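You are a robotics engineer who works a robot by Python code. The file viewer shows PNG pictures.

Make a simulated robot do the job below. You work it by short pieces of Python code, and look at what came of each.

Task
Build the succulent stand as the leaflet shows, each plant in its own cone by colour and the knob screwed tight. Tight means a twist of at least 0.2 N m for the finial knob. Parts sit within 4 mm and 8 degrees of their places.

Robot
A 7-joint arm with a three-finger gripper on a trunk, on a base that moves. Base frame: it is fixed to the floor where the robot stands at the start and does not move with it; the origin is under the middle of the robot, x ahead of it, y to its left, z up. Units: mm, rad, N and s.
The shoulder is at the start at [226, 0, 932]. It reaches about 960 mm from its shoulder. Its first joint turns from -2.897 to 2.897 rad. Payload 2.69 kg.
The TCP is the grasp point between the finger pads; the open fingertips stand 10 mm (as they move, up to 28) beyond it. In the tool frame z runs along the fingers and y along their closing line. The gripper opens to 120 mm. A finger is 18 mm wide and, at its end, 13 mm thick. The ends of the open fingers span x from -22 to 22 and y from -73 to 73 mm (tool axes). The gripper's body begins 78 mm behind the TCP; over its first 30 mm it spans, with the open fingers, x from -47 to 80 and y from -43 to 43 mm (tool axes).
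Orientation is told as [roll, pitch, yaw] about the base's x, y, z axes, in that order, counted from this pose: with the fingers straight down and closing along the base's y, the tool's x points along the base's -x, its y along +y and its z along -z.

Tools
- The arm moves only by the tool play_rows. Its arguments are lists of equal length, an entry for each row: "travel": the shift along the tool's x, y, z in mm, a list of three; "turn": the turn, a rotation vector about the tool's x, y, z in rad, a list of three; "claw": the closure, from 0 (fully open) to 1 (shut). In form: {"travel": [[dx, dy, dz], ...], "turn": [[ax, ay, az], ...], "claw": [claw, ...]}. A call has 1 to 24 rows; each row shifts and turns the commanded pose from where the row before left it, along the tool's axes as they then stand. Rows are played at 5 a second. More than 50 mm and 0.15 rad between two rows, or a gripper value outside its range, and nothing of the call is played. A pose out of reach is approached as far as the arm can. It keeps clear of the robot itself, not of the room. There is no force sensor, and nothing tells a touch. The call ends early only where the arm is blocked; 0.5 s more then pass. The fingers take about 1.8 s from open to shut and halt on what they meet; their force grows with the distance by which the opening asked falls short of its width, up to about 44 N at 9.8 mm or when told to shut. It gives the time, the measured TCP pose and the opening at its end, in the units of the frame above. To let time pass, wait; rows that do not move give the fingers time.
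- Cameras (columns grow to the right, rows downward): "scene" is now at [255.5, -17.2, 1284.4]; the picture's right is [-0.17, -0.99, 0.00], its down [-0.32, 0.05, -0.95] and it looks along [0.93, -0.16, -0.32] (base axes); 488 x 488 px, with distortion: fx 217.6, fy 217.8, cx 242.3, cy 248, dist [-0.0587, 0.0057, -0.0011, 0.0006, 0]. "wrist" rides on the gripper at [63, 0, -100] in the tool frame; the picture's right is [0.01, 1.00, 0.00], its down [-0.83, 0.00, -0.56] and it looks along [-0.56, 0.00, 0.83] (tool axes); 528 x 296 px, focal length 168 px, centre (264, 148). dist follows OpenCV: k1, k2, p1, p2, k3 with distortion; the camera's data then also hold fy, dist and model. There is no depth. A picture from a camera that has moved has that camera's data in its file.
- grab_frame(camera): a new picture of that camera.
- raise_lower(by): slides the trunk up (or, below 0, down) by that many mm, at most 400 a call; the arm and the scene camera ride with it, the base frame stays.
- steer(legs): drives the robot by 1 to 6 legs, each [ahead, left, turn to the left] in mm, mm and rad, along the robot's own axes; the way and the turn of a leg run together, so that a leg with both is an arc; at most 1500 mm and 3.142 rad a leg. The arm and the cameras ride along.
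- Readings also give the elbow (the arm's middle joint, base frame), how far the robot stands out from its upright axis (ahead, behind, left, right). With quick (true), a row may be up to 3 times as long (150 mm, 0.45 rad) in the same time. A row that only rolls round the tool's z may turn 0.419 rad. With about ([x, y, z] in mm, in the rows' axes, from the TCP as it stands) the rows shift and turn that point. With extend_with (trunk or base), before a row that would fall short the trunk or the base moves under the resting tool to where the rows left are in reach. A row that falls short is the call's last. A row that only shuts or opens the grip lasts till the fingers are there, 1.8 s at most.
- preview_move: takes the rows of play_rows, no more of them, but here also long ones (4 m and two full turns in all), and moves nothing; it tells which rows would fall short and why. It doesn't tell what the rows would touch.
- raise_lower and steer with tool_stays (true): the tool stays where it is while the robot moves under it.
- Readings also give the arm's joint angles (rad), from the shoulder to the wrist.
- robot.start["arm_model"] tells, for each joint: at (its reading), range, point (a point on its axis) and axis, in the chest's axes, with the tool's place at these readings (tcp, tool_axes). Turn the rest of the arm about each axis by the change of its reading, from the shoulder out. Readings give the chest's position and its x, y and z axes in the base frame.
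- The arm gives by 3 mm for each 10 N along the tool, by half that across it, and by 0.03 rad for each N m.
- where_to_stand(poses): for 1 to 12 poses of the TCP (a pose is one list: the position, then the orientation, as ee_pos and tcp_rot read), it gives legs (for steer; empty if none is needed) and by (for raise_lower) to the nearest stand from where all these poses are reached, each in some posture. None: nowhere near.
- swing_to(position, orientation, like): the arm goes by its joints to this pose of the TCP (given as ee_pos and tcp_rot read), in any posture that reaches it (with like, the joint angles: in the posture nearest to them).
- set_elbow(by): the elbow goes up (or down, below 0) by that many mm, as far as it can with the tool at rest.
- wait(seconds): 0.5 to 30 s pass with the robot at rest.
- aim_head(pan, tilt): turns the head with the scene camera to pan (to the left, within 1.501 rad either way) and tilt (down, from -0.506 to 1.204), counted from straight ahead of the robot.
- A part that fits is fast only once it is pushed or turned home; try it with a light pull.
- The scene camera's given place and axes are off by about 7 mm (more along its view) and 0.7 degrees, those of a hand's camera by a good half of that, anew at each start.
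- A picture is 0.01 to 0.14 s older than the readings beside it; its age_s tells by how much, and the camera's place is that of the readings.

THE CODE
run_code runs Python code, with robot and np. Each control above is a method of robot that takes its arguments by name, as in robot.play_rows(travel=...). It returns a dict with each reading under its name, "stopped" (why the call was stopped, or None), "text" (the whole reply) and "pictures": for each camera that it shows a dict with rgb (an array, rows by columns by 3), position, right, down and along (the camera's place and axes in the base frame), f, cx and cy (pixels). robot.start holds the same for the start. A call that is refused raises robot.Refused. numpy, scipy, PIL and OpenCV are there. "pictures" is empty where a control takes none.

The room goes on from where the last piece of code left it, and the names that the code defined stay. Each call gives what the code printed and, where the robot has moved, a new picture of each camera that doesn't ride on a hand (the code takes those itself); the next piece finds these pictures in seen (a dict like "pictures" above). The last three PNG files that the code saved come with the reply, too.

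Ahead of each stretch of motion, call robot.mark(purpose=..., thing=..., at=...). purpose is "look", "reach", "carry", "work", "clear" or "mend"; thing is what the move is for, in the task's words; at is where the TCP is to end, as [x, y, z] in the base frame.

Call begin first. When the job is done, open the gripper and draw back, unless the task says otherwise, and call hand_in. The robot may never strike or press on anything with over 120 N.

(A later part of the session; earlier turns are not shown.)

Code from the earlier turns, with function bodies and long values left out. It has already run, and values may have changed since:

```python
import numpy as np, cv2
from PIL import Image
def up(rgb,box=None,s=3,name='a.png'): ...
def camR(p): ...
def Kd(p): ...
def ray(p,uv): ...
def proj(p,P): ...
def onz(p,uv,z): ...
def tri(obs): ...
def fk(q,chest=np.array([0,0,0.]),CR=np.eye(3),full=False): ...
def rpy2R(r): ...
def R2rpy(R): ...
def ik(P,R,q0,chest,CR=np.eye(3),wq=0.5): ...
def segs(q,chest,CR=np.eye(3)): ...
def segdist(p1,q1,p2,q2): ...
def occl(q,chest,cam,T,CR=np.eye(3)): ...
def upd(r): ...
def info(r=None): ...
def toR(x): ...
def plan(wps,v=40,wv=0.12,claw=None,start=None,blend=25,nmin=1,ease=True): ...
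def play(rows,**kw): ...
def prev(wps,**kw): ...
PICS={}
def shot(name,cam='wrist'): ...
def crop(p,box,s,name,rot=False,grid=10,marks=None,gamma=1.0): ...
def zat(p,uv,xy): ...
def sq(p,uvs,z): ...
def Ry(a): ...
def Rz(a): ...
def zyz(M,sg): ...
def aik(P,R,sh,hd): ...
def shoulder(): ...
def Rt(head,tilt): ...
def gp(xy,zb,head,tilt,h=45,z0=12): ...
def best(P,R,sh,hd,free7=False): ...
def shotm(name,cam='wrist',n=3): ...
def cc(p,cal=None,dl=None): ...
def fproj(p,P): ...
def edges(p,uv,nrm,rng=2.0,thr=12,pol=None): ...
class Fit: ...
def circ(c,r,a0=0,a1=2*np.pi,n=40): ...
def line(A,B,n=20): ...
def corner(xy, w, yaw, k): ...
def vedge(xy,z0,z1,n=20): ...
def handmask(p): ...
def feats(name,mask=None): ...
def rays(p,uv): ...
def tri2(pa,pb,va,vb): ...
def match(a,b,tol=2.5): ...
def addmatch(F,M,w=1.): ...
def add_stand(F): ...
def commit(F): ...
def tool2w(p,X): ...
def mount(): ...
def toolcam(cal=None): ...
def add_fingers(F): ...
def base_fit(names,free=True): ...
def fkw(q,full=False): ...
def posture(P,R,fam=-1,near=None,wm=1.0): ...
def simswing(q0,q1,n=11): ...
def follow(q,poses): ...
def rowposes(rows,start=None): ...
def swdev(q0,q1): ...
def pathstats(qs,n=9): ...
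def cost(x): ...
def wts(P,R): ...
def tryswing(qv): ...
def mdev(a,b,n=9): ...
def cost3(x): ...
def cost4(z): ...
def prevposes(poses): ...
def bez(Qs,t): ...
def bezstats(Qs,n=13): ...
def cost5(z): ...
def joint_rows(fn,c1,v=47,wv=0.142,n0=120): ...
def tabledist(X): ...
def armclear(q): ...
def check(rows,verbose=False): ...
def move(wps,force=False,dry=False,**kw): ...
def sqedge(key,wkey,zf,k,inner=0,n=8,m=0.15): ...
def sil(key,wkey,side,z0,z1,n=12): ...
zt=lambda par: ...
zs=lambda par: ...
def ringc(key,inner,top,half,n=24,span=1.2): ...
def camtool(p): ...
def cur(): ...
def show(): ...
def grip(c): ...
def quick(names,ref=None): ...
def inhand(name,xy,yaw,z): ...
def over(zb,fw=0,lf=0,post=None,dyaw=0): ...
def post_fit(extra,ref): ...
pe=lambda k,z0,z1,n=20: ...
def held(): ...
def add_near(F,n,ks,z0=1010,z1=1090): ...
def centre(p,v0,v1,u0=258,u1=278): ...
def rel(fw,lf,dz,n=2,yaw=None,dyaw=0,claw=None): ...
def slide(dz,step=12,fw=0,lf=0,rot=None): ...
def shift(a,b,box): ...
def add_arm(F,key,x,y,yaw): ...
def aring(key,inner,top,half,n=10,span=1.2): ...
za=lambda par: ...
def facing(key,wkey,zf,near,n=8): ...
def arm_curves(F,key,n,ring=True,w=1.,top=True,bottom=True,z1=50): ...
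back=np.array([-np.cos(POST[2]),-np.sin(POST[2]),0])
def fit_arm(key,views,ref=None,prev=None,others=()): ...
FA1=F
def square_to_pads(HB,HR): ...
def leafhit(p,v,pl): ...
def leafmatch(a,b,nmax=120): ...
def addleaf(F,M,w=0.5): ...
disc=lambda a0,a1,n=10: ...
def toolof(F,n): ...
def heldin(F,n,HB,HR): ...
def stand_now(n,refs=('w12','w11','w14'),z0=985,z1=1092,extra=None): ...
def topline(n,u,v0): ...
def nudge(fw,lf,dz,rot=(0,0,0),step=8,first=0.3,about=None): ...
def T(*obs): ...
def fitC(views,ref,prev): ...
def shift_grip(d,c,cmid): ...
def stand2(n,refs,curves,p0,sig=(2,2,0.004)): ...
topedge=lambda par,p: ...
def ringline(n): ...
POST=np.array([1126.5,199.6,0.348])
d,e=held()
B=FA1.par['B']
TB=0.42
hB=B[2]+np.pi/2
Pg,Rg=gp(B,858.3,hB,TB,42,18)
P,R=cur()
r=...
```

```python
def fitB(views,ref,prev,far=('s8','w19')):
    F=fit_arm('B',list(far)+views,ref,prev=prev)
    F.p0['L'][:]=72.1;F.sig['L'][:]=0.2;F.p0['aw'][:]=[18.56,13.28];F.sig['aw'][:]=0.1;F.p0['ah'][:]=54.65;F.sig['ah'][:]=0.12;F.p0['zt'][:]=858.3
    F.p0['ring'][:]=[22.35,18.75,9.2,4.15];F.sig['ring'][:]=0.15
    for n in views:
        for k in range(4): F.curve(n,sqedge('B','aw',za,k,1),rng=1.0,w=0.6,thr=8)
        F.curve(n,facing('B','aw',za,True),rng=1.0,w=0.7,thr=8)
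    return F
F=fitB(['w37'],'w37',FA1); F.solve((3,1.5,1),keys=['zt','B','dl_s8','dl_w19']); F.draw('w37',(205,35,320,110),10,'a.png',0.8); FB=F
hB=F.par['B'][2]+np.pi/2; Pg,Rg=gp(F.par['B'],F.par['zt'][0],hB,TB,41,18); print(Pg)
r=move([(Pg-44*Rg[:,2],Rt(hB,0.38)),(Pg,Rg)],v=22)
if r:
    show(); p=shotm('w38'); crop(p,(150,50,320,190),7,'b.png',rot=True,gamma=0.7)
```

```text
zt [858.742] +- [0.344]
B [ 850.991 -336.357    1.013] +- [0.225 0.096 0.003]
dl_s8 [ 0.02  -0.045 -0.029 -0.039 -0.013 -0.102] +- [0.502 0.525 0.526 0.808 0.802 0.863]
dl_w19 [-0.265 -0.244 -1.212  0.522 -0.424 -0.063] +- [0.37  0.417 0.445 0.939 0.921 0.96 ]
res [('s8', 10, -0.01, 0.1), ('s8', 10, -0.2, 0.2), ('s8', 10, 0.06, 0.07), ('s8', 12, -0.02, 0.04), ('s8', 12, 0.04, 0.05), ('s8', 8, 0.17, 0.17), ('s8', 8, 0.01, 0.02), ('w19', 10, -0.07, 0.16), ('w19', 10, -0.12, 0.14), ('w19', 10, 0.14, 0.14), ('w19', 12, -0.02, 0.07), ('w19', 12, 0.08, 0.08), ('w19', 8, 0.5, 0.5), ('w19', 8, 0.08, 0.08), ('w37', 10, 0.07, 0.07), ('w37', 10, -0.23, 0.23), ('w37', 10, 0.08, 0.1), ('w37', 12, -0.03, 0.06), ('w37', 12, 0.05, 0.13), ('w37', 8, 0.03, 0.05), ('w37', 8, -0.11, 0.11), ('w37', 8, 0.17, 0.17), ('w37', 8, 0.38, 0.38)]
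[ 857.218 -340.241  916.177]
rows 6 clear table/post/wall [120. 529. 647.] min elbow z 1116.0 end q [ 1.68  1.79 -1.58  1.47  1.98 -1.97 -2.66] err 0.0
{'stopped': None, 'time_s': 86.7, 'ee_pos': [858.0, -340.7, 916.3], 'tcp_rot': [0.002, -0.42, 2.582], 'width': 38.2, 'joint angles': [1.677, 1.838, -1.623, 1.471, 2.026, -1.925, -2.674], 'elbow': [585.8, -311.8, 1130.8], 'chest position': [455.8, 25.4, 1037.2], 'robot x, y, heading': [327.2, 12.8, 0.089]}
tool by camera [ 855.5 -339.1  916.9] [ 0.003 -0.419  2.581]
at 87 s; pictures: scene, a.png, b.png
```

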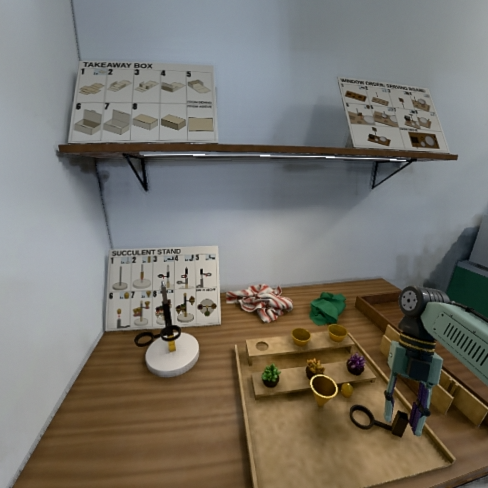

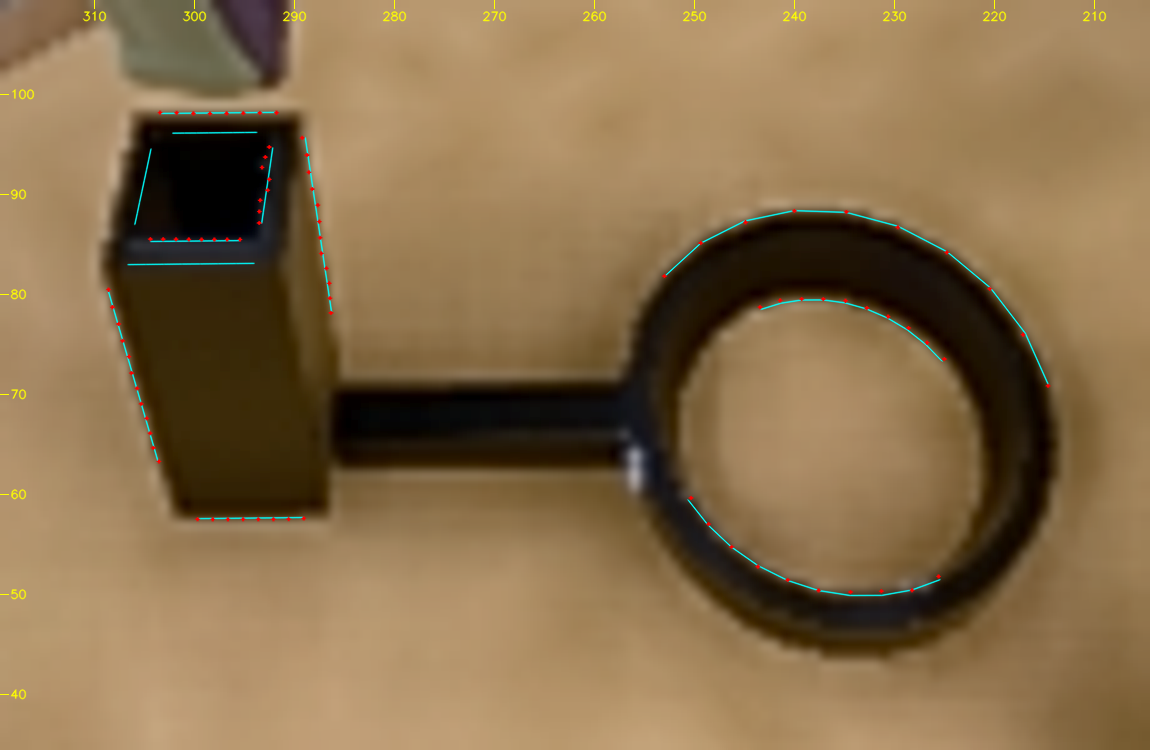

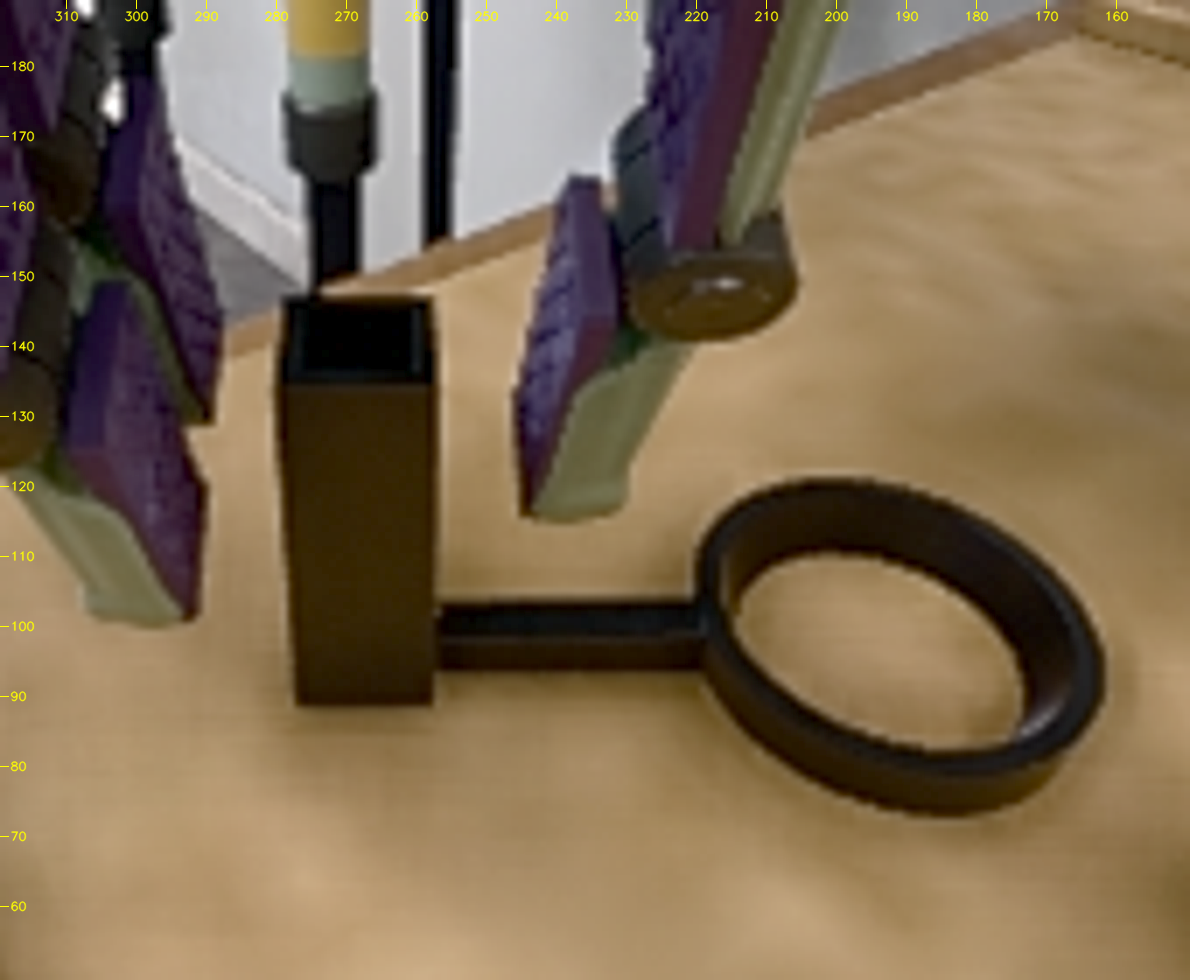

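```python
grip(0.93); shotm('w39'); print('shift',shift('w38','w39',(250,82,284,100)),shift('w38','w39',(155,68,222,112)))
F=fitB(['w37','w38'],'w38',FB); F.solve((2.5,1.3,1),keys=['zt','B','aw','ah','dl_w37']); FB=F
HB,HR=square_to_pads(*inhand('w38',F.par['B'],F.par['B'][2]+np.pi/2,F.par['zt'][0])); print(inhand('w38',F.par['B'],F.par['B'][2]+np.pi/2,F.par['zt'][0])[0],HB)
POST=np.array([1126.5,199.6,0.348])
P,R=cur(); Pa,Ra=over(1126,-6,-35); Pb,Rb=over(1119)
robot.mark(purpose='carry',thing='third arm',at=over(1044)[0].tolist())
r=move([(P+[0,0,55],R),(P+[35,45,125],Rt(2.2,0.33)),((960,-150,1100),Rt(1.5,0.35)),((1040,10,1160),Rt(0.8,0.4)),(Pa,Ra),(Pb,Rb)],v=44,wv=0.14)
if r:
    held(); p=shotm('w40'); crop(p,(150,0,320,160),7,'a.png',rot=True,gamma=0.8)
```

```text
{'stopped': None, 'time_s': 87.6, 'ee_pos': [858.2, -340.3, 916.6], 'tcp_rot': [0.002, -0.42, 2.582], 'width': 19.1, 'joint angles': [1.676, 1.838, -1.623, 1.468, 2.025, -1.927, -2.676], 'elbow': [585.8, -311.8, 1130.8], 'chest position': [455.8, 25.4, 1037.2], 'robot x, y, heading': [327.2, 12.8, 0.089]}
shift (array([-0.45,  0.98]), 0.981) (array([-0.16,  0.54]), 0.994)
zt [859.418] +- [0.23]
B [ 849.615 -336.148    1.012] +- [0.217 0.145 0.002]
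aw [18.466 13.227] +- [0.064 0.095]
ah [54.503] +- [0.099]
dl_w37 [ 0.429  1.053  0.525 -0.783  0.173  0.534] +- [0.238 0.267 0.441 0.925 0.943 0.95 ]
res [('s8', 10, -0.0, 0.09), ('s8', 10, -0.21, 0.21), ('s8', 10, 0.07, 0.07), ('s8', 12, 0.0, 0.05), ('s8', 12, 0.09, 0.09), ('s8', 8, 0.15, 0.15), ('s8', 8, 0.03, 0.03), ('w19', 10, 0.03, 0.23), ('w19', 10, -0.1, 0.15), ('w19', 10, 0.15, 0.16), ('w19', 12, -0.04, 0.07), ('w19', 12, 0.14, 0.14), ('w19', 8, 0.57, 0.57), ('w19', 8, 0.13, 0.13), ('w37', 10, 0.07, 0.07), ('w37', 10, -0.21, 0.21), ('w37', 10, 0.06, 0.13), ('w37', 12, -0.05, 0.06), ('w37', 12, 0.01, 0.12), ('w37', 8, 0.06, 0.06), ('w37', 8, -0.18, 0.18), ('w38', 10, -0.04, 0.08), ('w38', 10, -0.04, 0.07), ('w38', 10, 0.03, 0.06), ('w38', 12, 0.12, 0.15), ('w38', 10, -0.21, 0.23), ('w38', 8, 0.09, 0.1), ('w38', 8, 0.24, 0.24), ('w37', 8, 0.09, 0.09), ('w37', 8, 0.32, 0.32), ('w38', 8, 0.3, 0.3), ('w38', 8, -0.02, 0.02)]
[17.38   0.469 55.132] [17.38   0.05  55.132]
rows 20 clear table/post/wall [143. 148. 197.] min elbow z 1141.0 end q [ 0.66  2.16 -1.28  1.35  1.89 -1.59  0.58] err 0.0
{'stopped': None, 'time_s': 92.1, 'ee_pos': [1120.3, 196.5, 1177.4], 'tcp_rot': [0.005, -0.42, 0.349], 'width': 19.1, 'joint angles': [0.599, 2.028, -1.129, 1.349, 1.707, -1.724, 0.616], 'elbow': [848.1, -89.8, 1212.8], 'chest position': [456.0, 25.2, 1038.2], 'robot x, y, heading': [327.2, 12.8, 0.089]}
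sleeve bottom fw,left,z [  -0.1     0.27 1119.38] rot err [ 0.005 -0.002  0.004]
at 92 s; pictures: scene, a.png
```

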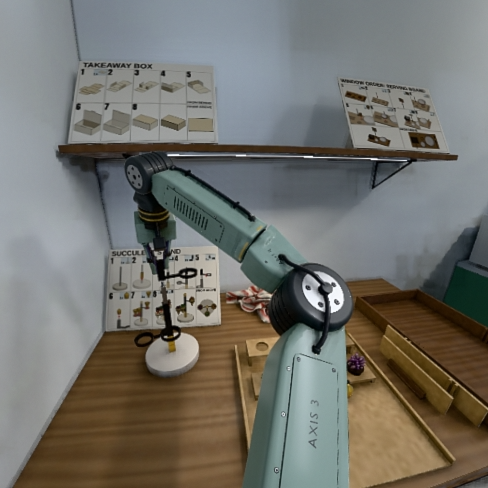

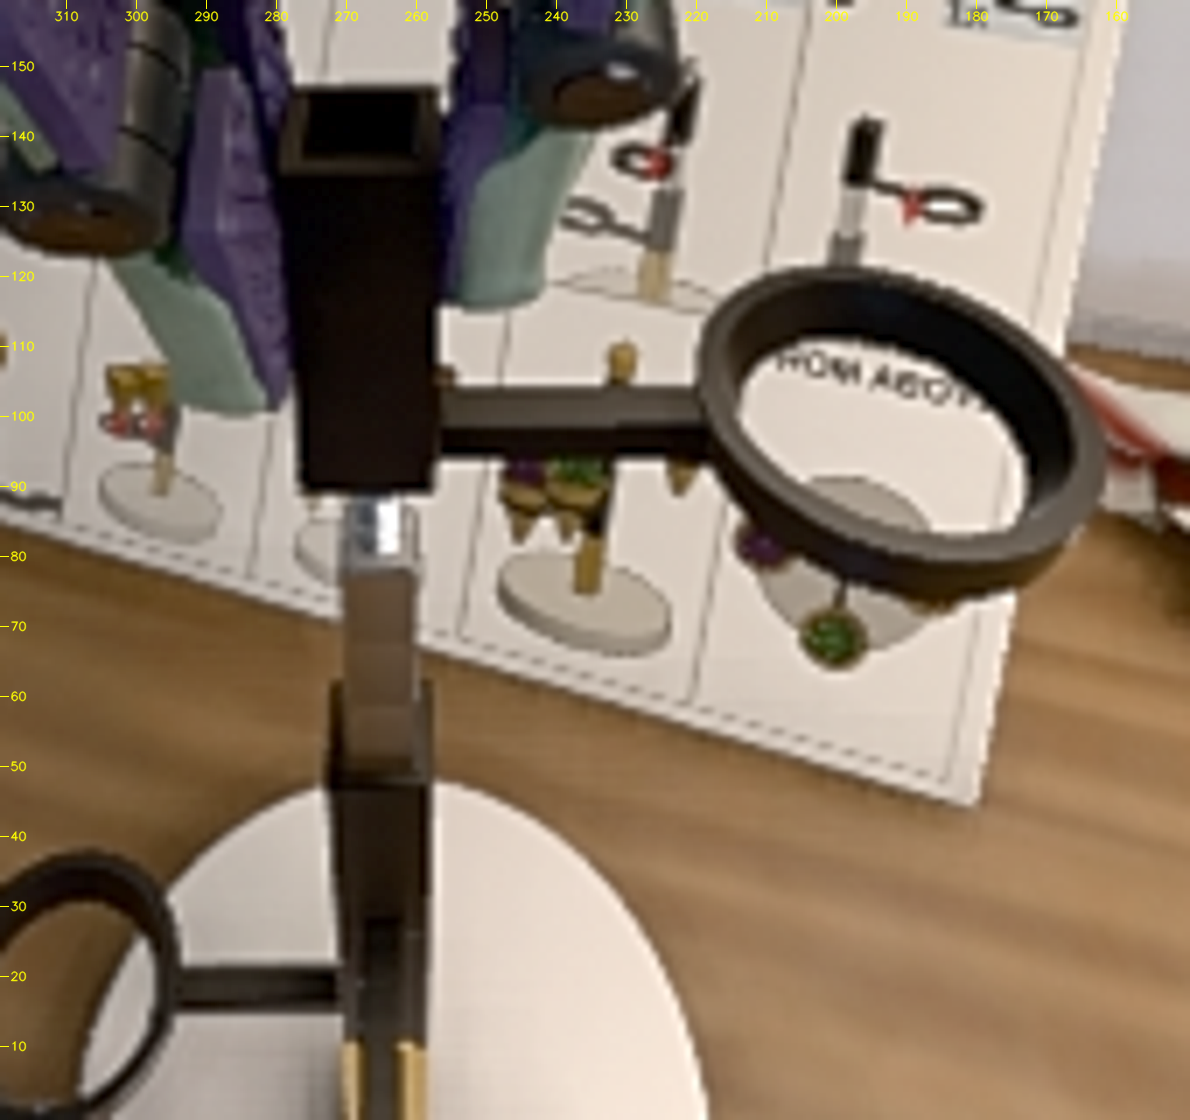

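```python
# pose of the held arm: treat the picture as the one at the pick and let the camera be free
q=dict(PICS['w38']); q['rgb']=PICS['w40']['rgb']; q.pop('kp',None); PICS['h40']=q
q=dict(PICS['w38']); q.pop('kp',None); PICS['h38']=q
for n in('h38','h40'):
    F=Fit(); F.add('dl_'+n,np.zeros(6),[2,2,1,8,5,5])
    for k in('zt','B','aw','ah','L','ring'): F.add(k,FB.par[k],1e-3)
    arm_curves(F,'B',n,z1=25); F.curve(n,aring('B',0,0,'near',10,0.9),rng=1.3,w=0.3,thr=18)
    F.solve((1.5,1),keys=['dl_'+n]); P_,R_=toolof(F,n); hb=R_.T@(np.r_[F.par['B'][:2],F.par['zt'][0]]-P_); hr=R_.T@Rz(F.par['B'][2]+np.pi/2); print(n,hb,np.arctan2(-hr[0,2],-hr[2,2]))
    if n=='h38': hb0=hb;t0=np.arctan2(-hr[0,2],-hr[2,2])
F=stand2('w40',('w12','w11','w14'),[pe(0,1060,1094,14),pe(1,1060,1094,14),disc(-1.3,0.15,14),disc(0.6,1.1,8),topedge],[1126.5,199.6,0.35],(1,1,0.004))
F.solve((2,1,1),keys=['post','dl_w40']); d,e=heldin(F,'w40',HB,HR); d,e=heldin(F,'w40',HB+hb-hb0,HR); F.draw('w40',(215,0,310,100),10,'a.png')
```

```text
dl_h38 [-0.151  0.331 -0.274  2.225  0.621 -0.474] +- [0.606 0.732 0.474 4.785 3.847 2.187]
res [('h38', 10, -0.06, 0.08), ('h38', 10, 0.01, 0.11), ('h38', 10, 0.0, 0.07), ('h38', 12, 0.06, 0.14), ('h38', 8, 0.0, 0.04), ('h38', 8, 0.08, 0.09), ('h38', 8, 0.06, 0.06)]
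h38 [17.128  0.541 55.435] 0.4166754328227378
dl_h40 [ 0.733  0.345 -1.005  2.202 -1.179  3.389] +- [0.622 0.738 0.485 4.812 3.945 2.223]
res [('h40', 9, 0.04, 0.06), ('h40', 10, -0.02, 0.12), ('h40', 10, 0.09, 0.16), ('h40', 12, 0.02, 0.13), ('h40', 9, -0.08, 0.15), ('h40', 8, 0.05, 0.05), ('h40', 8, 0.1, 0.12), ('h40', 2, 0.99, 0.99)]
h40 [16.745 -0.242 56.051] 0.4166787307462714
post [1126.91   199.163    0.35 ] +- [0.231 0.224 0.004]
dl_w40 [ 0.293 -0.659 -0.577 -0.826 -0.082  0.729] +- [0.334 0.293 0.32  0.656 0.749 0.599]
res [('w40', 14, 0.03, 0.19), ('w40', 13, -0.1, 0.34), ('w40', 13, 0.09, 0.09), ('w40', 8, 0.14, 0.14), ('w40', 8, 0.18, 0.18)]
w40 bottom fw,left,z [  -1.07    1.13 1119.23] rot [ 0.006 -0.002  0.001]
w40 bottom fw,left,z [  -0.46    0.36 1118.82] rot [ 0.006 -0.002  0.001]
at 92 s; pictures: a.png
```

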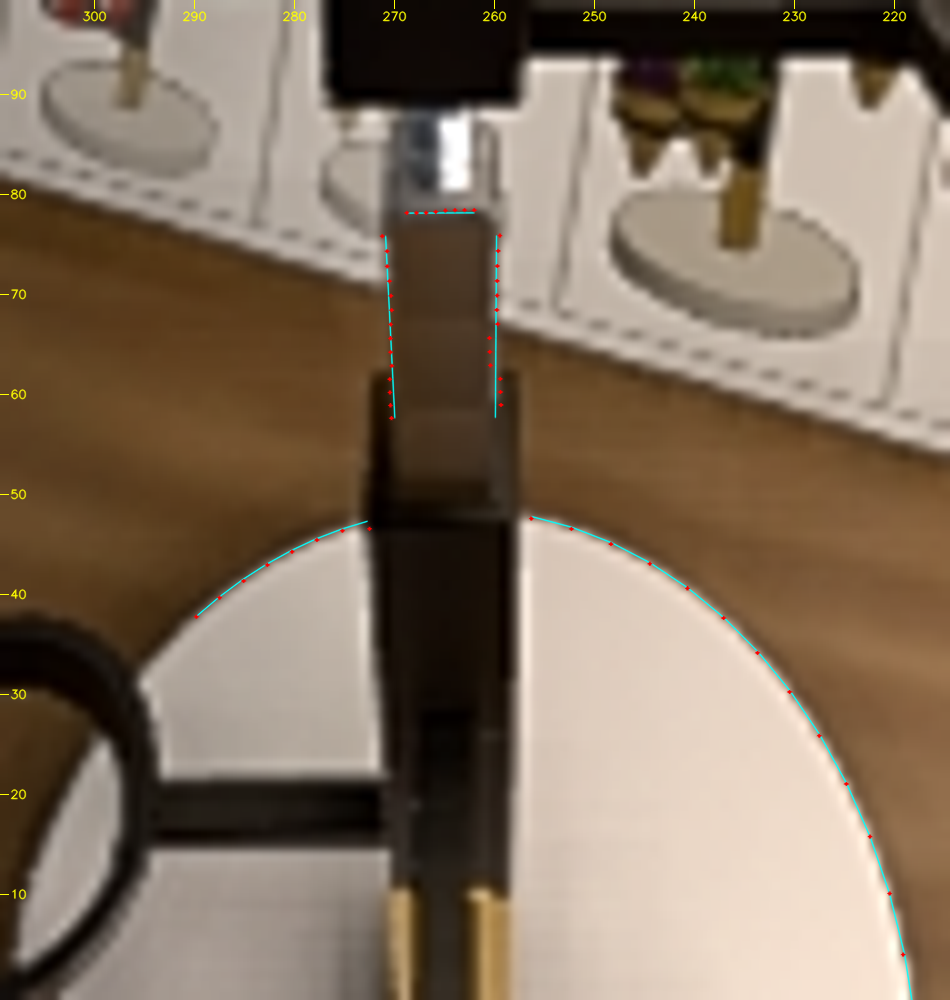

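```python
HB=HB+(hb-hb0)*[1,0,1]; POST=np.array([1126.8,199.3,0.349])
nudge(0.5,-1.3,-17.5,(-0.005,0.002,0),step=7)
p=shotm('w41')
F=stand2('w41',('w12','w14','w13'),[pe(0,1060,1082,12),pe(1,1060,1082,12),disc(-1.3,0.1,14),disc(0.6,1.1,8)],[1126.8,199.3,0.35],(0.25,0.4,0.004))
F.solve((1.5,1,1),keys=['post','dl_w41']); d,e=heldin(F,'w41',HB,HR); held(); F.draw('w41',(230,20,305,110),11,'a.png')
```

```text
rows 4 clear table/post/wall [153. 132. 196.] min elbow z 1202.0 end q [ 0.61  2.   -1.14  1.39  1.69 -1.7   0.63] err 0.0
{'stopped': None, 'time_s': 93.1, 'ee_pos': [1120.5, 196.4, 1160.1], 'tcp_rot': [-0.004, -0.416, 0.351], 'width': 19.1, 'joint angles': [0.613, 2.0, -1.138, 1.393, 1.691, -1.712, 0.63], 'elbow': [849.5, -96.5, 1201.1], 'chest position': [455.8, 25.4, 1038.3], 'robot x, y, heading': [327.2, 12.8, 0.089]}
post [1126.617  199.484    0.35 ] +- [0.188 0.204 0.004]
dl_w41 [-0.102 -0.305  0.049  0.323  1.282  1.113] +- [0.3   0.356 0.265 0.82  0.686 0.549]
res [('w41', 11, -0.0, 0.11), ('w41', 11, 0.04, 0.07), ('w41', 13, -0.02, 0.04), ('w41', 8, 0.08, 0.08)]
w41 bottom fw,left,z [  -0.4    -1.44 1102.1 ] rot [-0.003  0.002  0.001]
sleeve bottom fw,left,z [  -0.35   -1.37 1102.41] rot err [-0.004  0.002  0.001]
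at 93 s; pictures: scene, a.png
```

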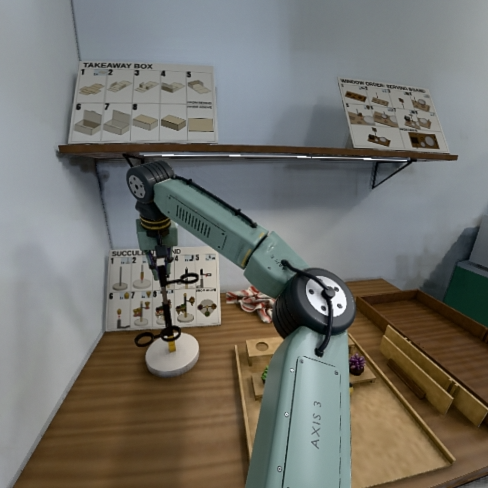

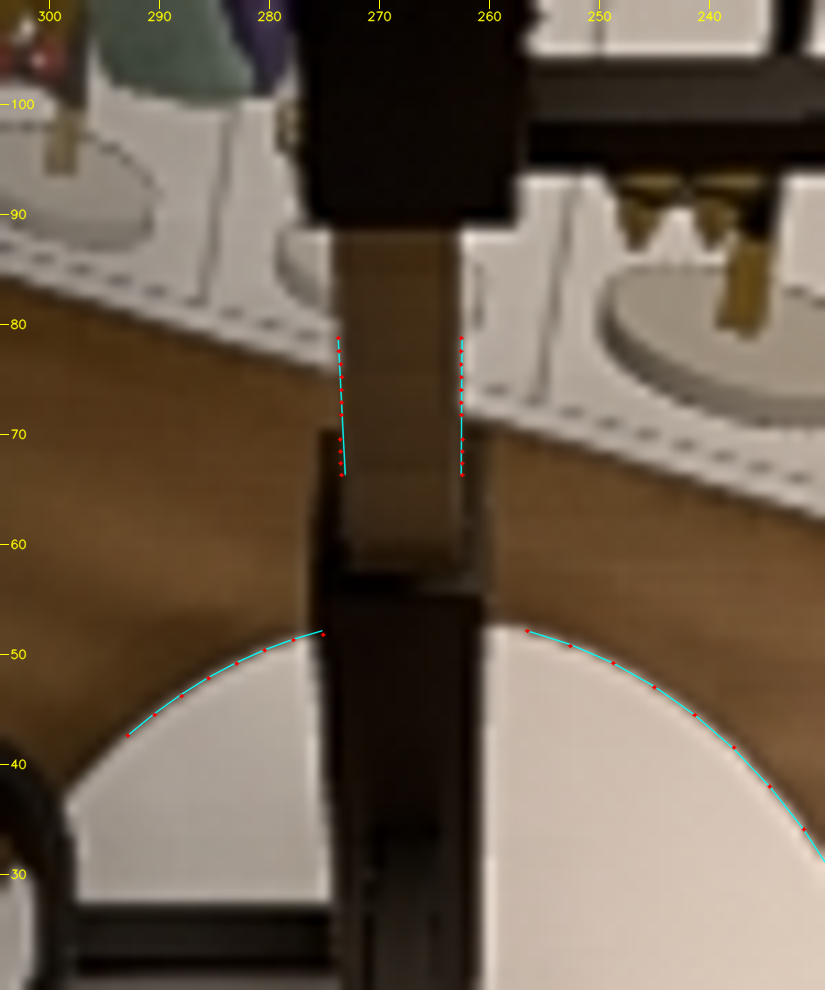

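```python
nudge(0.4,0.8,-10,(0.002,-0.001,0),step=3.5,first=0.25); d,e=held(); shotm('w42')
print('leaflet',shift('w41','w42',(282,78,330,100)),'ring',shift('w41','w42',(200,112,225,126)))
o=centre(PICS['w42'],76,88); print(np.c_[o,o[:,1:].mean(1)].round(2))
if d[2]<1095.2:
    r=slide(1044.3-d[2],10,0,0)
    held(); p=shotm('w43'); crop(p,(145,0,385,200),5,'a.png',rot=True,gamma=0.8)
    p=shotm('s43','scene'); crop(p,(105,230,215,385),7,'b.png')
```

```text
rows 4 clear table/post/wall [148. 123. 196.] min elbow z 1196.0 end q [ 0.62  1.98 -1.14  1.42  1.68 -1.7   0.64] err 0.0
{'stopped': None, 'time_s': 94.2, 'ee_pos': [1120.5, 196.4, 1150.6], 'tcp_rot': [0.004, -0.42, 0.351], 'width': 19.1, 'joint angles': [0.627, 1.981, -1.136, 1.426, 1.682, -1.696, 0.644], 'elbow': [853.8, -102.0, 1195.7], 'chest position': [455.7, 25.5, 1038.3], 'robot x, y, heading': [327.2, 12.8, 0.089]}
sleeve bottom fw,left,z [   1.2     0.17 1092.87] rot err [ 0.004 -0.002  0.002]
leaflet (array([-0.72,  1.64]), 0.986) ring (array([-1.89,  2.09]), 0.946)
[[ 76.   261.53 272.36 266.95]
 [ 78.   261.52 272.41 266.97]
 [ 80.   261.53 272.51 267.02]
 [ 82.   261.53 272.55 267.04]
 [ 84.   261.56 272.73 267.15]
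 [ 86.   261.56 273.22 267.39]]
rows 6 clear table/post/wall [130.  80. 197.] min elbow z 1171.0 end q [ 0.67  1.91 -1.17  1.54  1.64 -1.64  0.69] err 0.0
{'stopped': None, 'time_s': 95.7, 'ee_pos': [1120.3, 196.0, 1103.5], 'tcp_rot': [0.003, -0.42, 0.348], 'width': 19.1, 'joint angles': [0.663, 1.911, -1.175, 1.543, 1.641, -1.635, 0.698], 'elbow': [856.4, -119.7, 1173.0], 'chest position': [456.1, 28.0, 1038.7], 'robot x, y, heading': [327.2, 12.8, 0.089]}
sleeve bottom fw,left,z [   0.13    0.24 1045.91] rot err [ 0.001 -0.004  0.002]
at 96 s; pictures: scene, a.png, b.png
```

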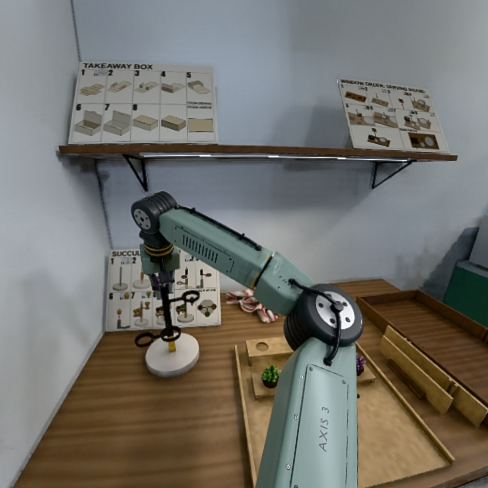

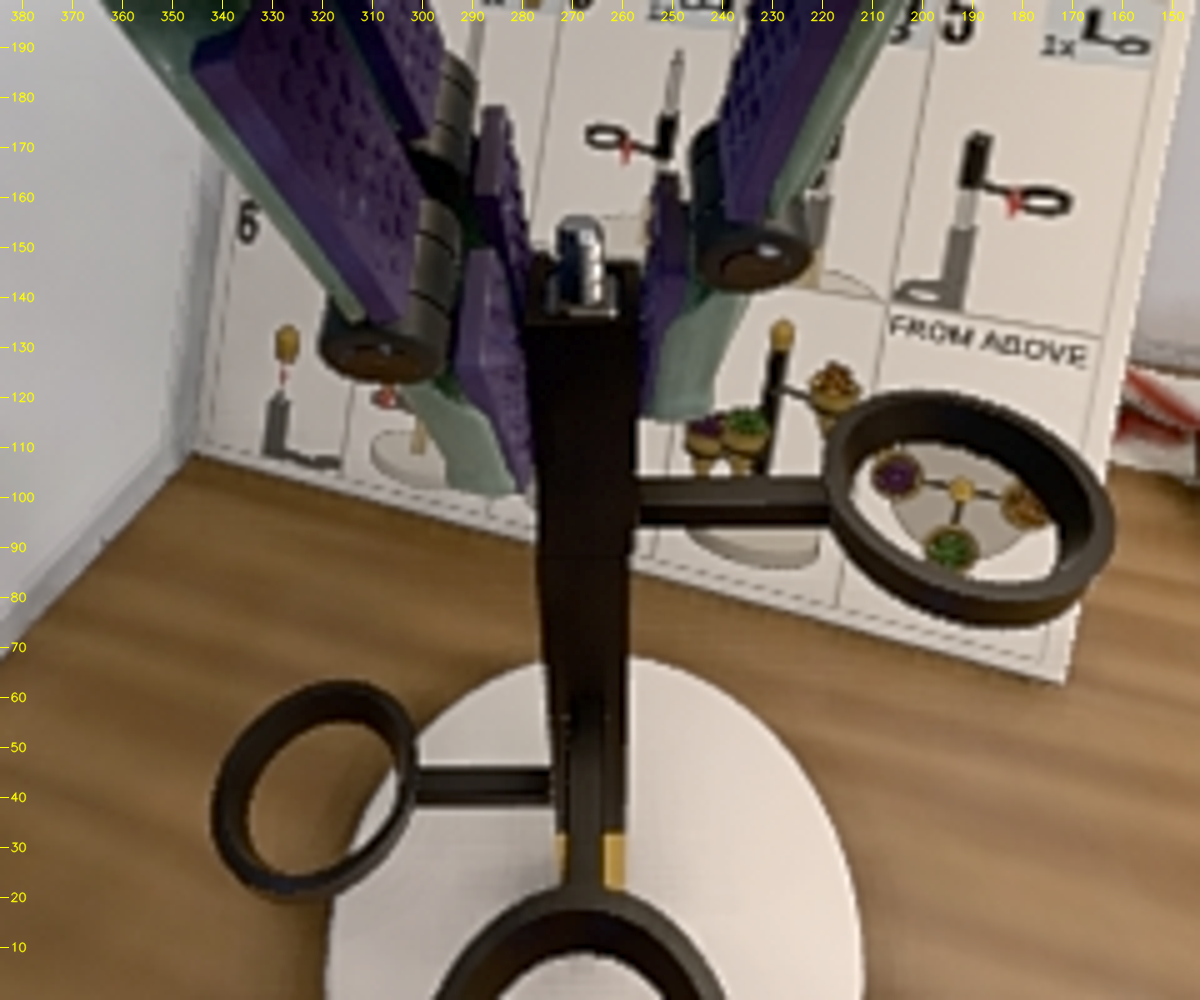

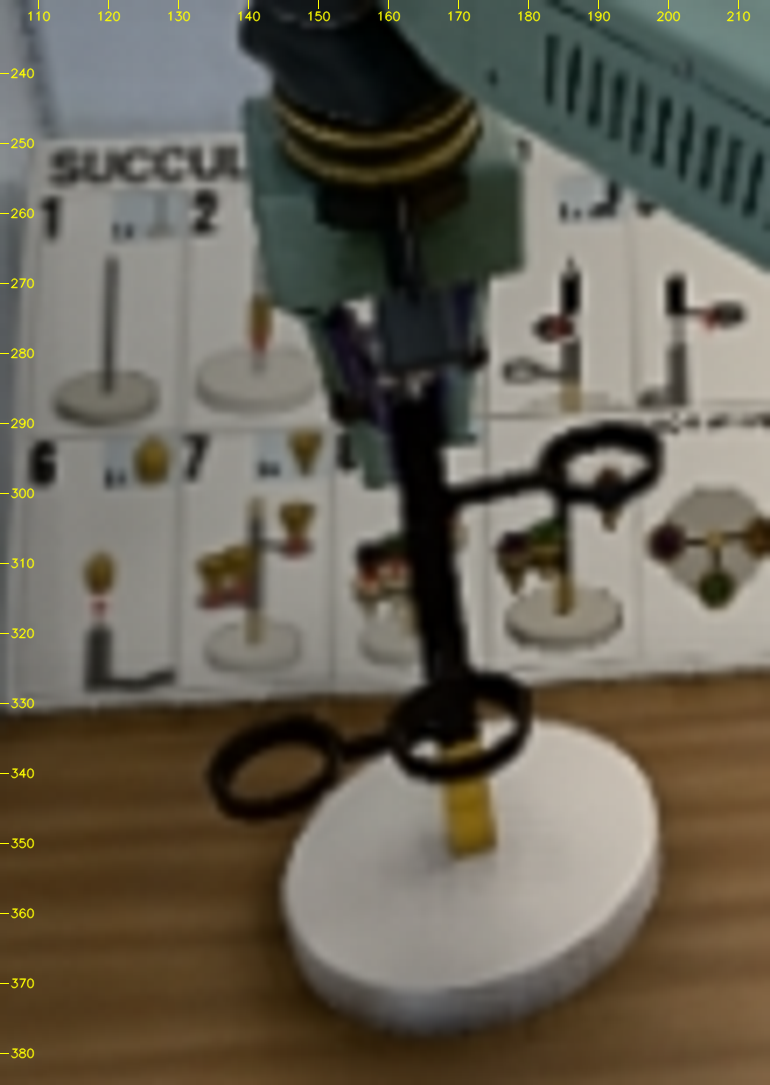

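```python
robot.mark(purpose='work',thing='third arm',at=(cur()[0]+[0,0,-1]).tolist())
rel(0,0,-2,1); held(); shotm('w44'); print('moved',shift('w43','w44',(150,130,205,200)),shift('w43','w44',(300,15,345,68)))
print('apex',T(('w8',(290,93.3)),('w19',(217.5,138)),('w37',(184.5,29.5))))
a=crop(PICS['w8'],(274,58,306,100),14,None,rot=True,grid=5,gamma=0.8);b=crop(PICS['w19'],(203,108,235,150),14,None,rot=True,grid=5,gamma=0.8);c=crop(PICS['w37'],(168,2,208,44),14,None,rot=True,grid=5,gamma=0.8)
Image.fromarray(np.hstack([a,b,c])).save('a.png')
a=crop(PICS['w10'],(288,85,328,135),12,None,rot=True,grid=5,gamma=0.8);b=crop(PICS['w22'],(303,95,323,120),24,None,rot=True,grid=5);c=crop(PICS['w38'],(100,10,150,60),12,None,rot=True,grid=5)
Image.fromarray(np.hstack([a,b,c])).save('b.png')
crop(PICS['w44'],(245,125,290,165),18,'c.png',rot=True,grid=5,gamma=0.6)
```

```text
{'stopped': None, 'time_s': 96.1, 'ee_pos': [1120.2, 195.9, 1103.5], 'tcp_rot': [0.003, -0.424, 0.35], 'width': 19.1, 'joint angles': [0.663, 1.911, -1.173, 1.543, 1.641, -1.635, 0.698], 'elbow': [856.4, -119.7, 1173.0], 'chest position': [456.0, 28.0, 1038.7], 'robot x, y, heading': [327.2, 12.8, 0.089]}
sleeve bottom fw,left,z [   0.13    0.26 1045.93] rot err [ 0.002 -0.005  0.002]
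moved (array([ 0.02, -0.03]), 0.999) (array([-0.  , -0.11]), 0.999)
apex (array([ 951.9, -271.4,  895.5]), [[-0.2, -1.1], [-0.0, 0.4], [-0.9, 0.6]])
at 96 s; pictures: scene, a.png, b.png, c.png
```

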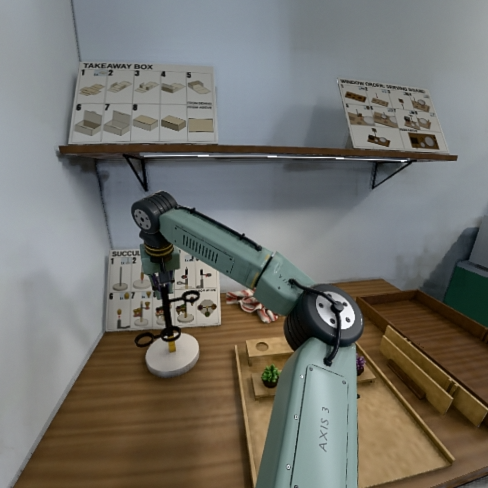

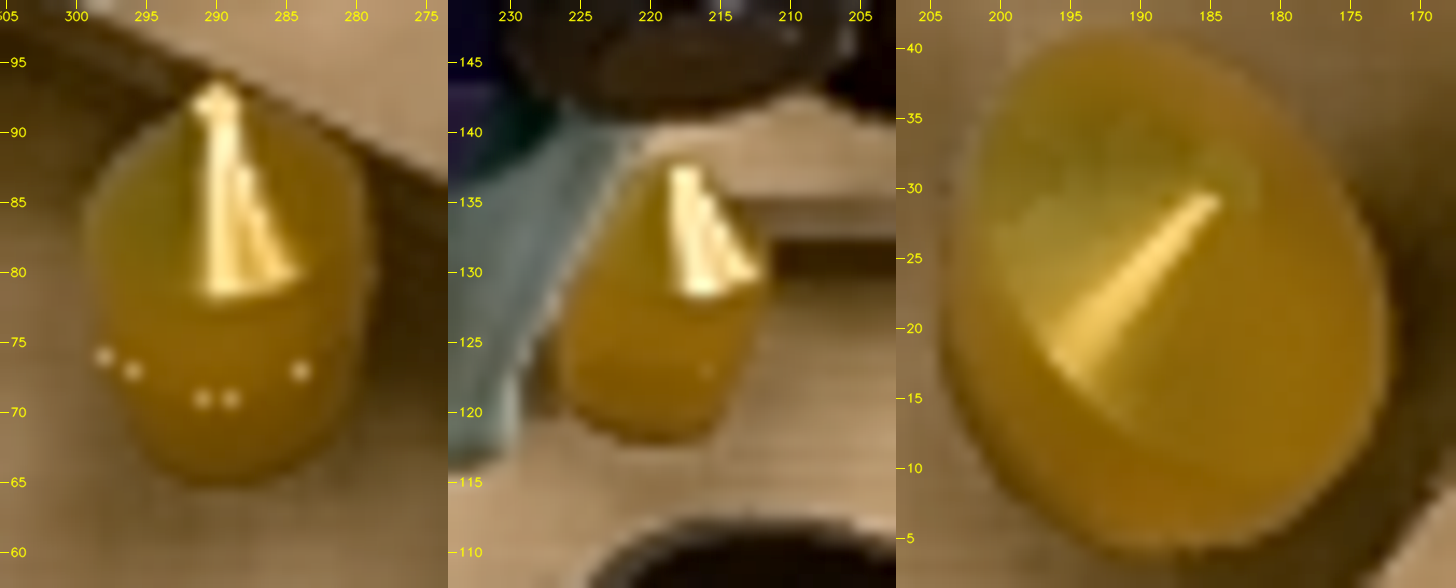

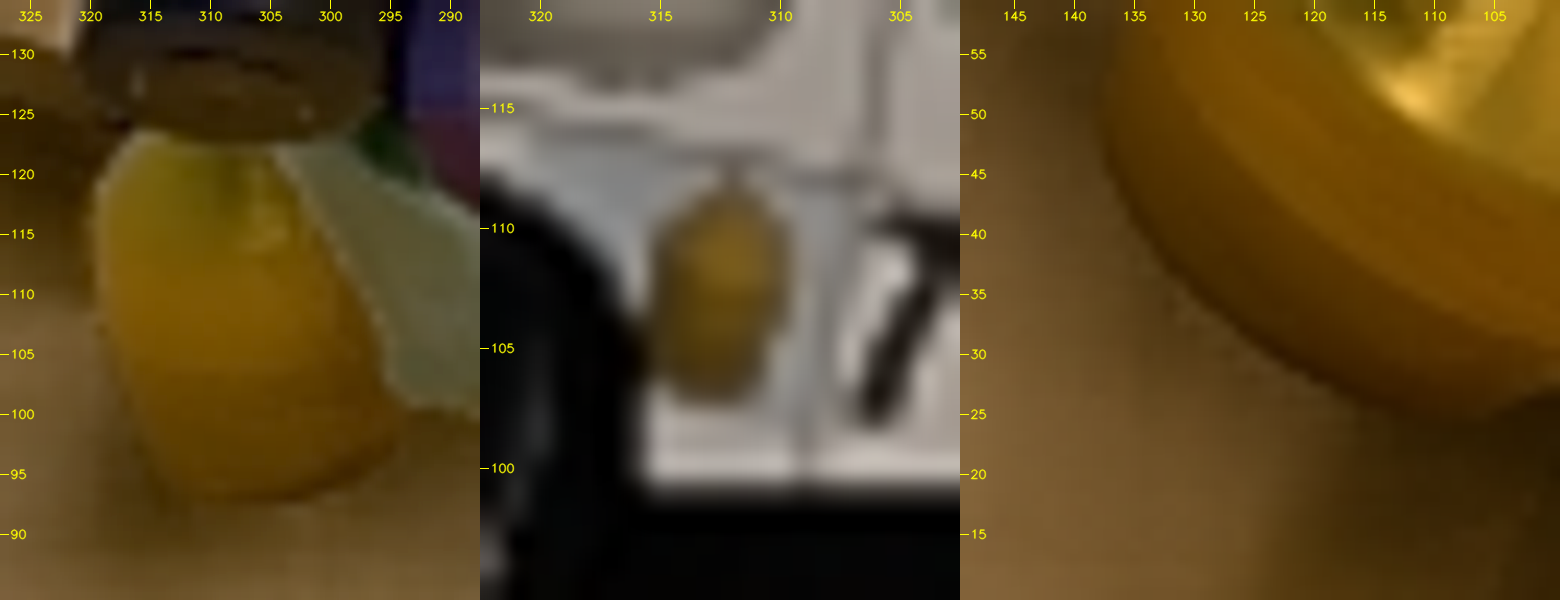

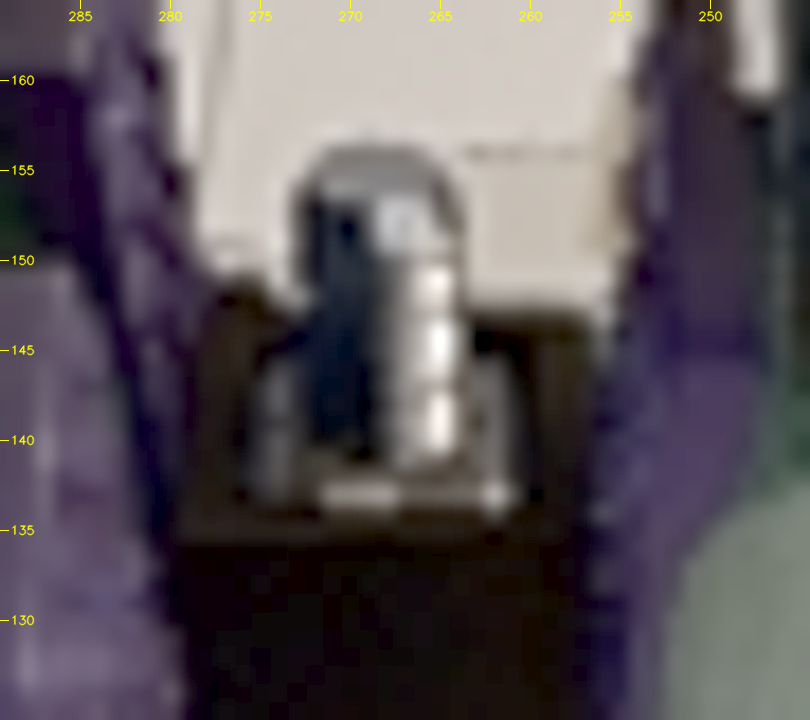

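```python
def revsil(cf,pf,i,side,n=8,m=0.15):
    """silhouette of segment i of a solid of revolution; cf(par)->xyz of its foot, pf(par)->[(r,z),...]"""
    def fn(par,p):
        c=cf(par);pr=pf(par);(r0,z0),(r1,z1)=pr[i],pr[i+1];k=(r1-r0)/(z1-z0);C=p['position']-c;D=np.hypot(C[0],C[1]);al=np.arctan2(C[1],C[0])
        ph=al-side*np.arccos(np.clip((r0+k*(C[2]-z0))/D,-1,1));u=np.array([np.cos(ph),np.sin(ph),0])
        A=c+r0*u+[0,0,z0];B=c+r1*u+[0,0,z1]; return line(A+(B-A)*m,B-(B-A)*m,n)
    return fn
def revarc(cf,pf,i,half,span=1.0,n=10,off=0):
    def fn(par,p):
        c=cf(par);r,z=pf(par)[i];a=np.arctan2(*(c[:2]-p['position'][:2])[::-1])+(0 if half=='far' else np.pi)+off
        return circ([c[0],c[1],c[2]+z],r,a-span,a+span,n)
    return fn
kc=lambda par:np.r_[par['kn'],par['zt']]; kp=lambda par:[(par['kr'][0],0),(par['kr'][1],par['kz'][0]),(par['kr'][2],par['kz'][1]),(par['kr'][3],par['kz'][2])]
ns=['w8','w19','w37','w10','s8']
F=quick(ns);F.add('zt',[858.4],0.4);F.add('kn',[951,-271]);F.add('kr',[10,13,12,2],[1,1,1,1]);F.add('kz',[11,23,36],2)
for n in('w8','w19','w10','s8'): F.curve(n,revarc(kc,kp,0,'near',0.9),rng=1.3,thr=6)
for n,sds in(('w8',(1,-1)),('w19',(-1,)),('w10',(1,)),('s8',(1,-1))):
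    for sd in sds:
        for i in(0,1): F.curve(n,revsil(kc,kp,i,sd,5),rng=1.3,thr=6)
for sd in(1,-1): F.curve('w8',revsil(kc,kp,2,sd,5),rng=1.3,thr=6)
F.curve('w19',revsil(kc,kp,2,-1,5),rng=1.3,thr=6)
F.curve('w37',revarc(kc,kp,2,'far',1.3,14),rng=1.3,thr=6);F.curve('w37',revarc(kc,kp,1,'near',1.3,14),rng=1.3,thr=6)
F.point('w37',lambda par:kc(par)+[0,0,par['kz'][2]],(184.3,30.5),0.5);F.point('w8',lambda par:kc(par)+[0,0,par['kz'][2]],(290,92.5),0.5);F.point('w19',lambda par:kc(par)+[0,0,par['kz'][2]],(217.5,137.5),0.5)
F.solve((2,1.3,1),keys=['zt','kn','kr','kz']); FK=F
Image.fromarray(np.hstack([F.draw('w8',(274,58,306,100),14,None),F.draw('w19',(203,108,235,150),14,None),F.draw('w37',(168,2,208,44),14,None)])).save('a.png')
sh0,hd=shoulder()
for dx,dy in((0,0),(40,0),(70,0),(90,0),(70,30)):
    sh=sh0+Rz(hd)@np.array([dx,dy,0]); print(dx,dy,[round(best(np.array([1126.8,199.3,z]),Rt(0.3,0),sh,hd),3) for z in(1135,1145,1150,1155,1160,1170)])
```

```text
zt [858.268] +- [0.304]
kn [ 952.148 -270.689] +- [0.263 0.257]
kr [11.243 12.934 12.983  2.046] +- [0.278 0.175 0.191 0.723]
kz [11.239 25.252 36.293] +- [0.939 0.617 0.745]
res [('w8', 9, 0.02, 0.06), ('w19', 10, 0.07, 0.07), ('w10', 7, -0.11, 0.29), ('s8', 10, -0.04, 0.08), ('w8', 5, 0.11, 0.33), ('w8', 5, -0.17, 0.32), ('w8', 5, 0.06, 0.06), ('w8', 5, -0.52, 0.52), ('w19', 5, 0.14, 0.14), ('w19', 5, -0.02, 0.33), ('w10', 1, 0.74, 0.74), ('w10', 5, 0.03, 0.17), ('s8', 5, -0.04, 0.07), ('s8', 5, 0.22, 0.22), ('s8', 5, -0.3, 0.55), ('s8', 5, -0.15, 0.18), ('w8', 5, 0.07, 0.07), ('w8', 5, -0.58, 0.58), ('w19', 3, 0.97, 0.97), ('w37', 13, 0.04, 0.05), ('w37', 12, 0.11, 0.3)]
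pts [('w37', [-0.4, -0.2]), ('w8', [-0.2, -0.4]), ('w19', [0.8, 0.6])]
0 0 [np.float64(0.053), np.float64(0.041), np.float64(0.031), np.float64(0.02), np.float64(0.012), -1]
40 0 [np.float64(0.061), np.float64(0.042), np.float64(0.033), np.float64(0.026), np.float64(0.02), np.float64(0.007)]
70 0 [np.float64(0.06), np.float64(0.047), np.float64(0.041), np.float64(0.034), np.float64(0.028), np.float64(0.014)]
90 0 [np.float64(0.069), np.float64(0.052), np.float64(0.043), np.float64(0.034), np.float64(0.026), np.float64(0.009)]
70 30 [np.float64(0.07), np.float64(0.052), np.float64(0.044), np.float64(0.035), np.float64(0.026), np.float64(0.008)]
at 96 s; pictures: a.png
```

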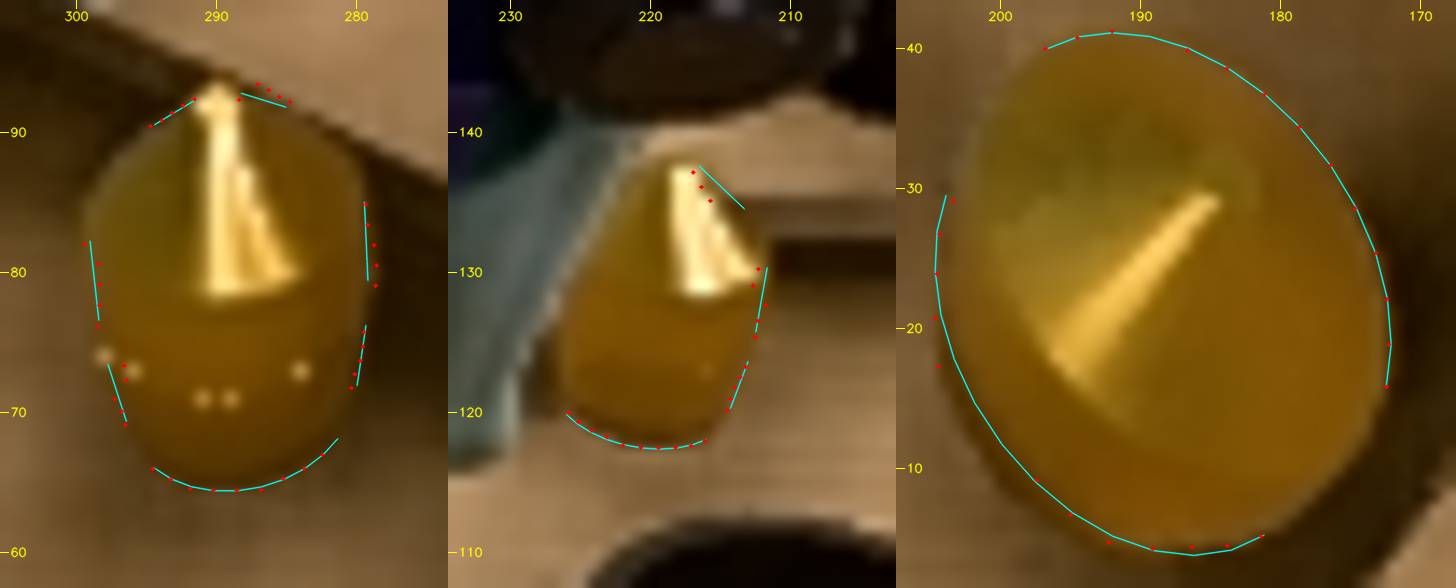

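```python
print('rack FL top',T(('w28',(280,76)),('s8',(255,394.7)),('s3',(188.3,402.3))))
print('rack FR top',T(('w8',(213.5,58)),('w19',(172.5,136.5)),('s8',(375.5,377)),('s2',(319.5,385.5))))
F=quick(['w8','w19','w28','w37','w10']);F.add('rk',[968,0.04,875.])
def rk(y0,y1):
    return lambda par,p: line([par['rk'][0]-par['rk'][1]*(y0+270),y0,par['rk'][2]],[par['rk'][0]-par['rk'][1]*(y1+270),y1,par['rk'][2]],10)
for n in('w8','w19','w28','w37','w10'):
    p=cc(PICS[n]); print(n,fproj(p,[[965,-270,874],[965,-330,874],[956,-60,874]]).round(1).tolist())
crop(PICS['w37'],(110,0,215,100),10,'a.png',rot=True,gamma=0.8)
P,R=cur(); top=np.array([1126.8,199.3,1152])
print(prevposes([(P+[-20,-7,55],R),(top,Rt(0.35,0))]+[(top,Rt(a,0)) for a in(1.0,1.8,2.6,3.3)]+[(top-[0,0,10],Rt(a,0)) for a in(3.3,2.5,1.5,0.5,-0.5,-1.5,-2.2)]))
```

```text
rack FL top (array([961.9, -37.1, 872.2]), [[0.2, -0.2], [0.1, 0.4], [0.1, -0.6]])
rack FR top (array([ 976.6, -366.2,  876.7]), [[0.1, 0.2], [-0.7, -0.2], [-0.1, 0.1], [-0.3, -0.2]])
w8 [[283.1, 85.6], [246.2, 64.9], [362.9, 126.2]]
w19 [[221.3, 132.2], [188.9, 131.9], [334.9, 130.5]]
w28 [[86.9, 71.6], [33.7, 69.6], [262.1, 72.0]]
w37 [[177.0, 8.3], [225.7, -44.8], [94.4, 110.6]]
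w10 [[297.8, 118.0], [247.6, 101.3], [397.0, 147.5]]
every row is in reach
at 96 s; pictures: scene, a.png
```

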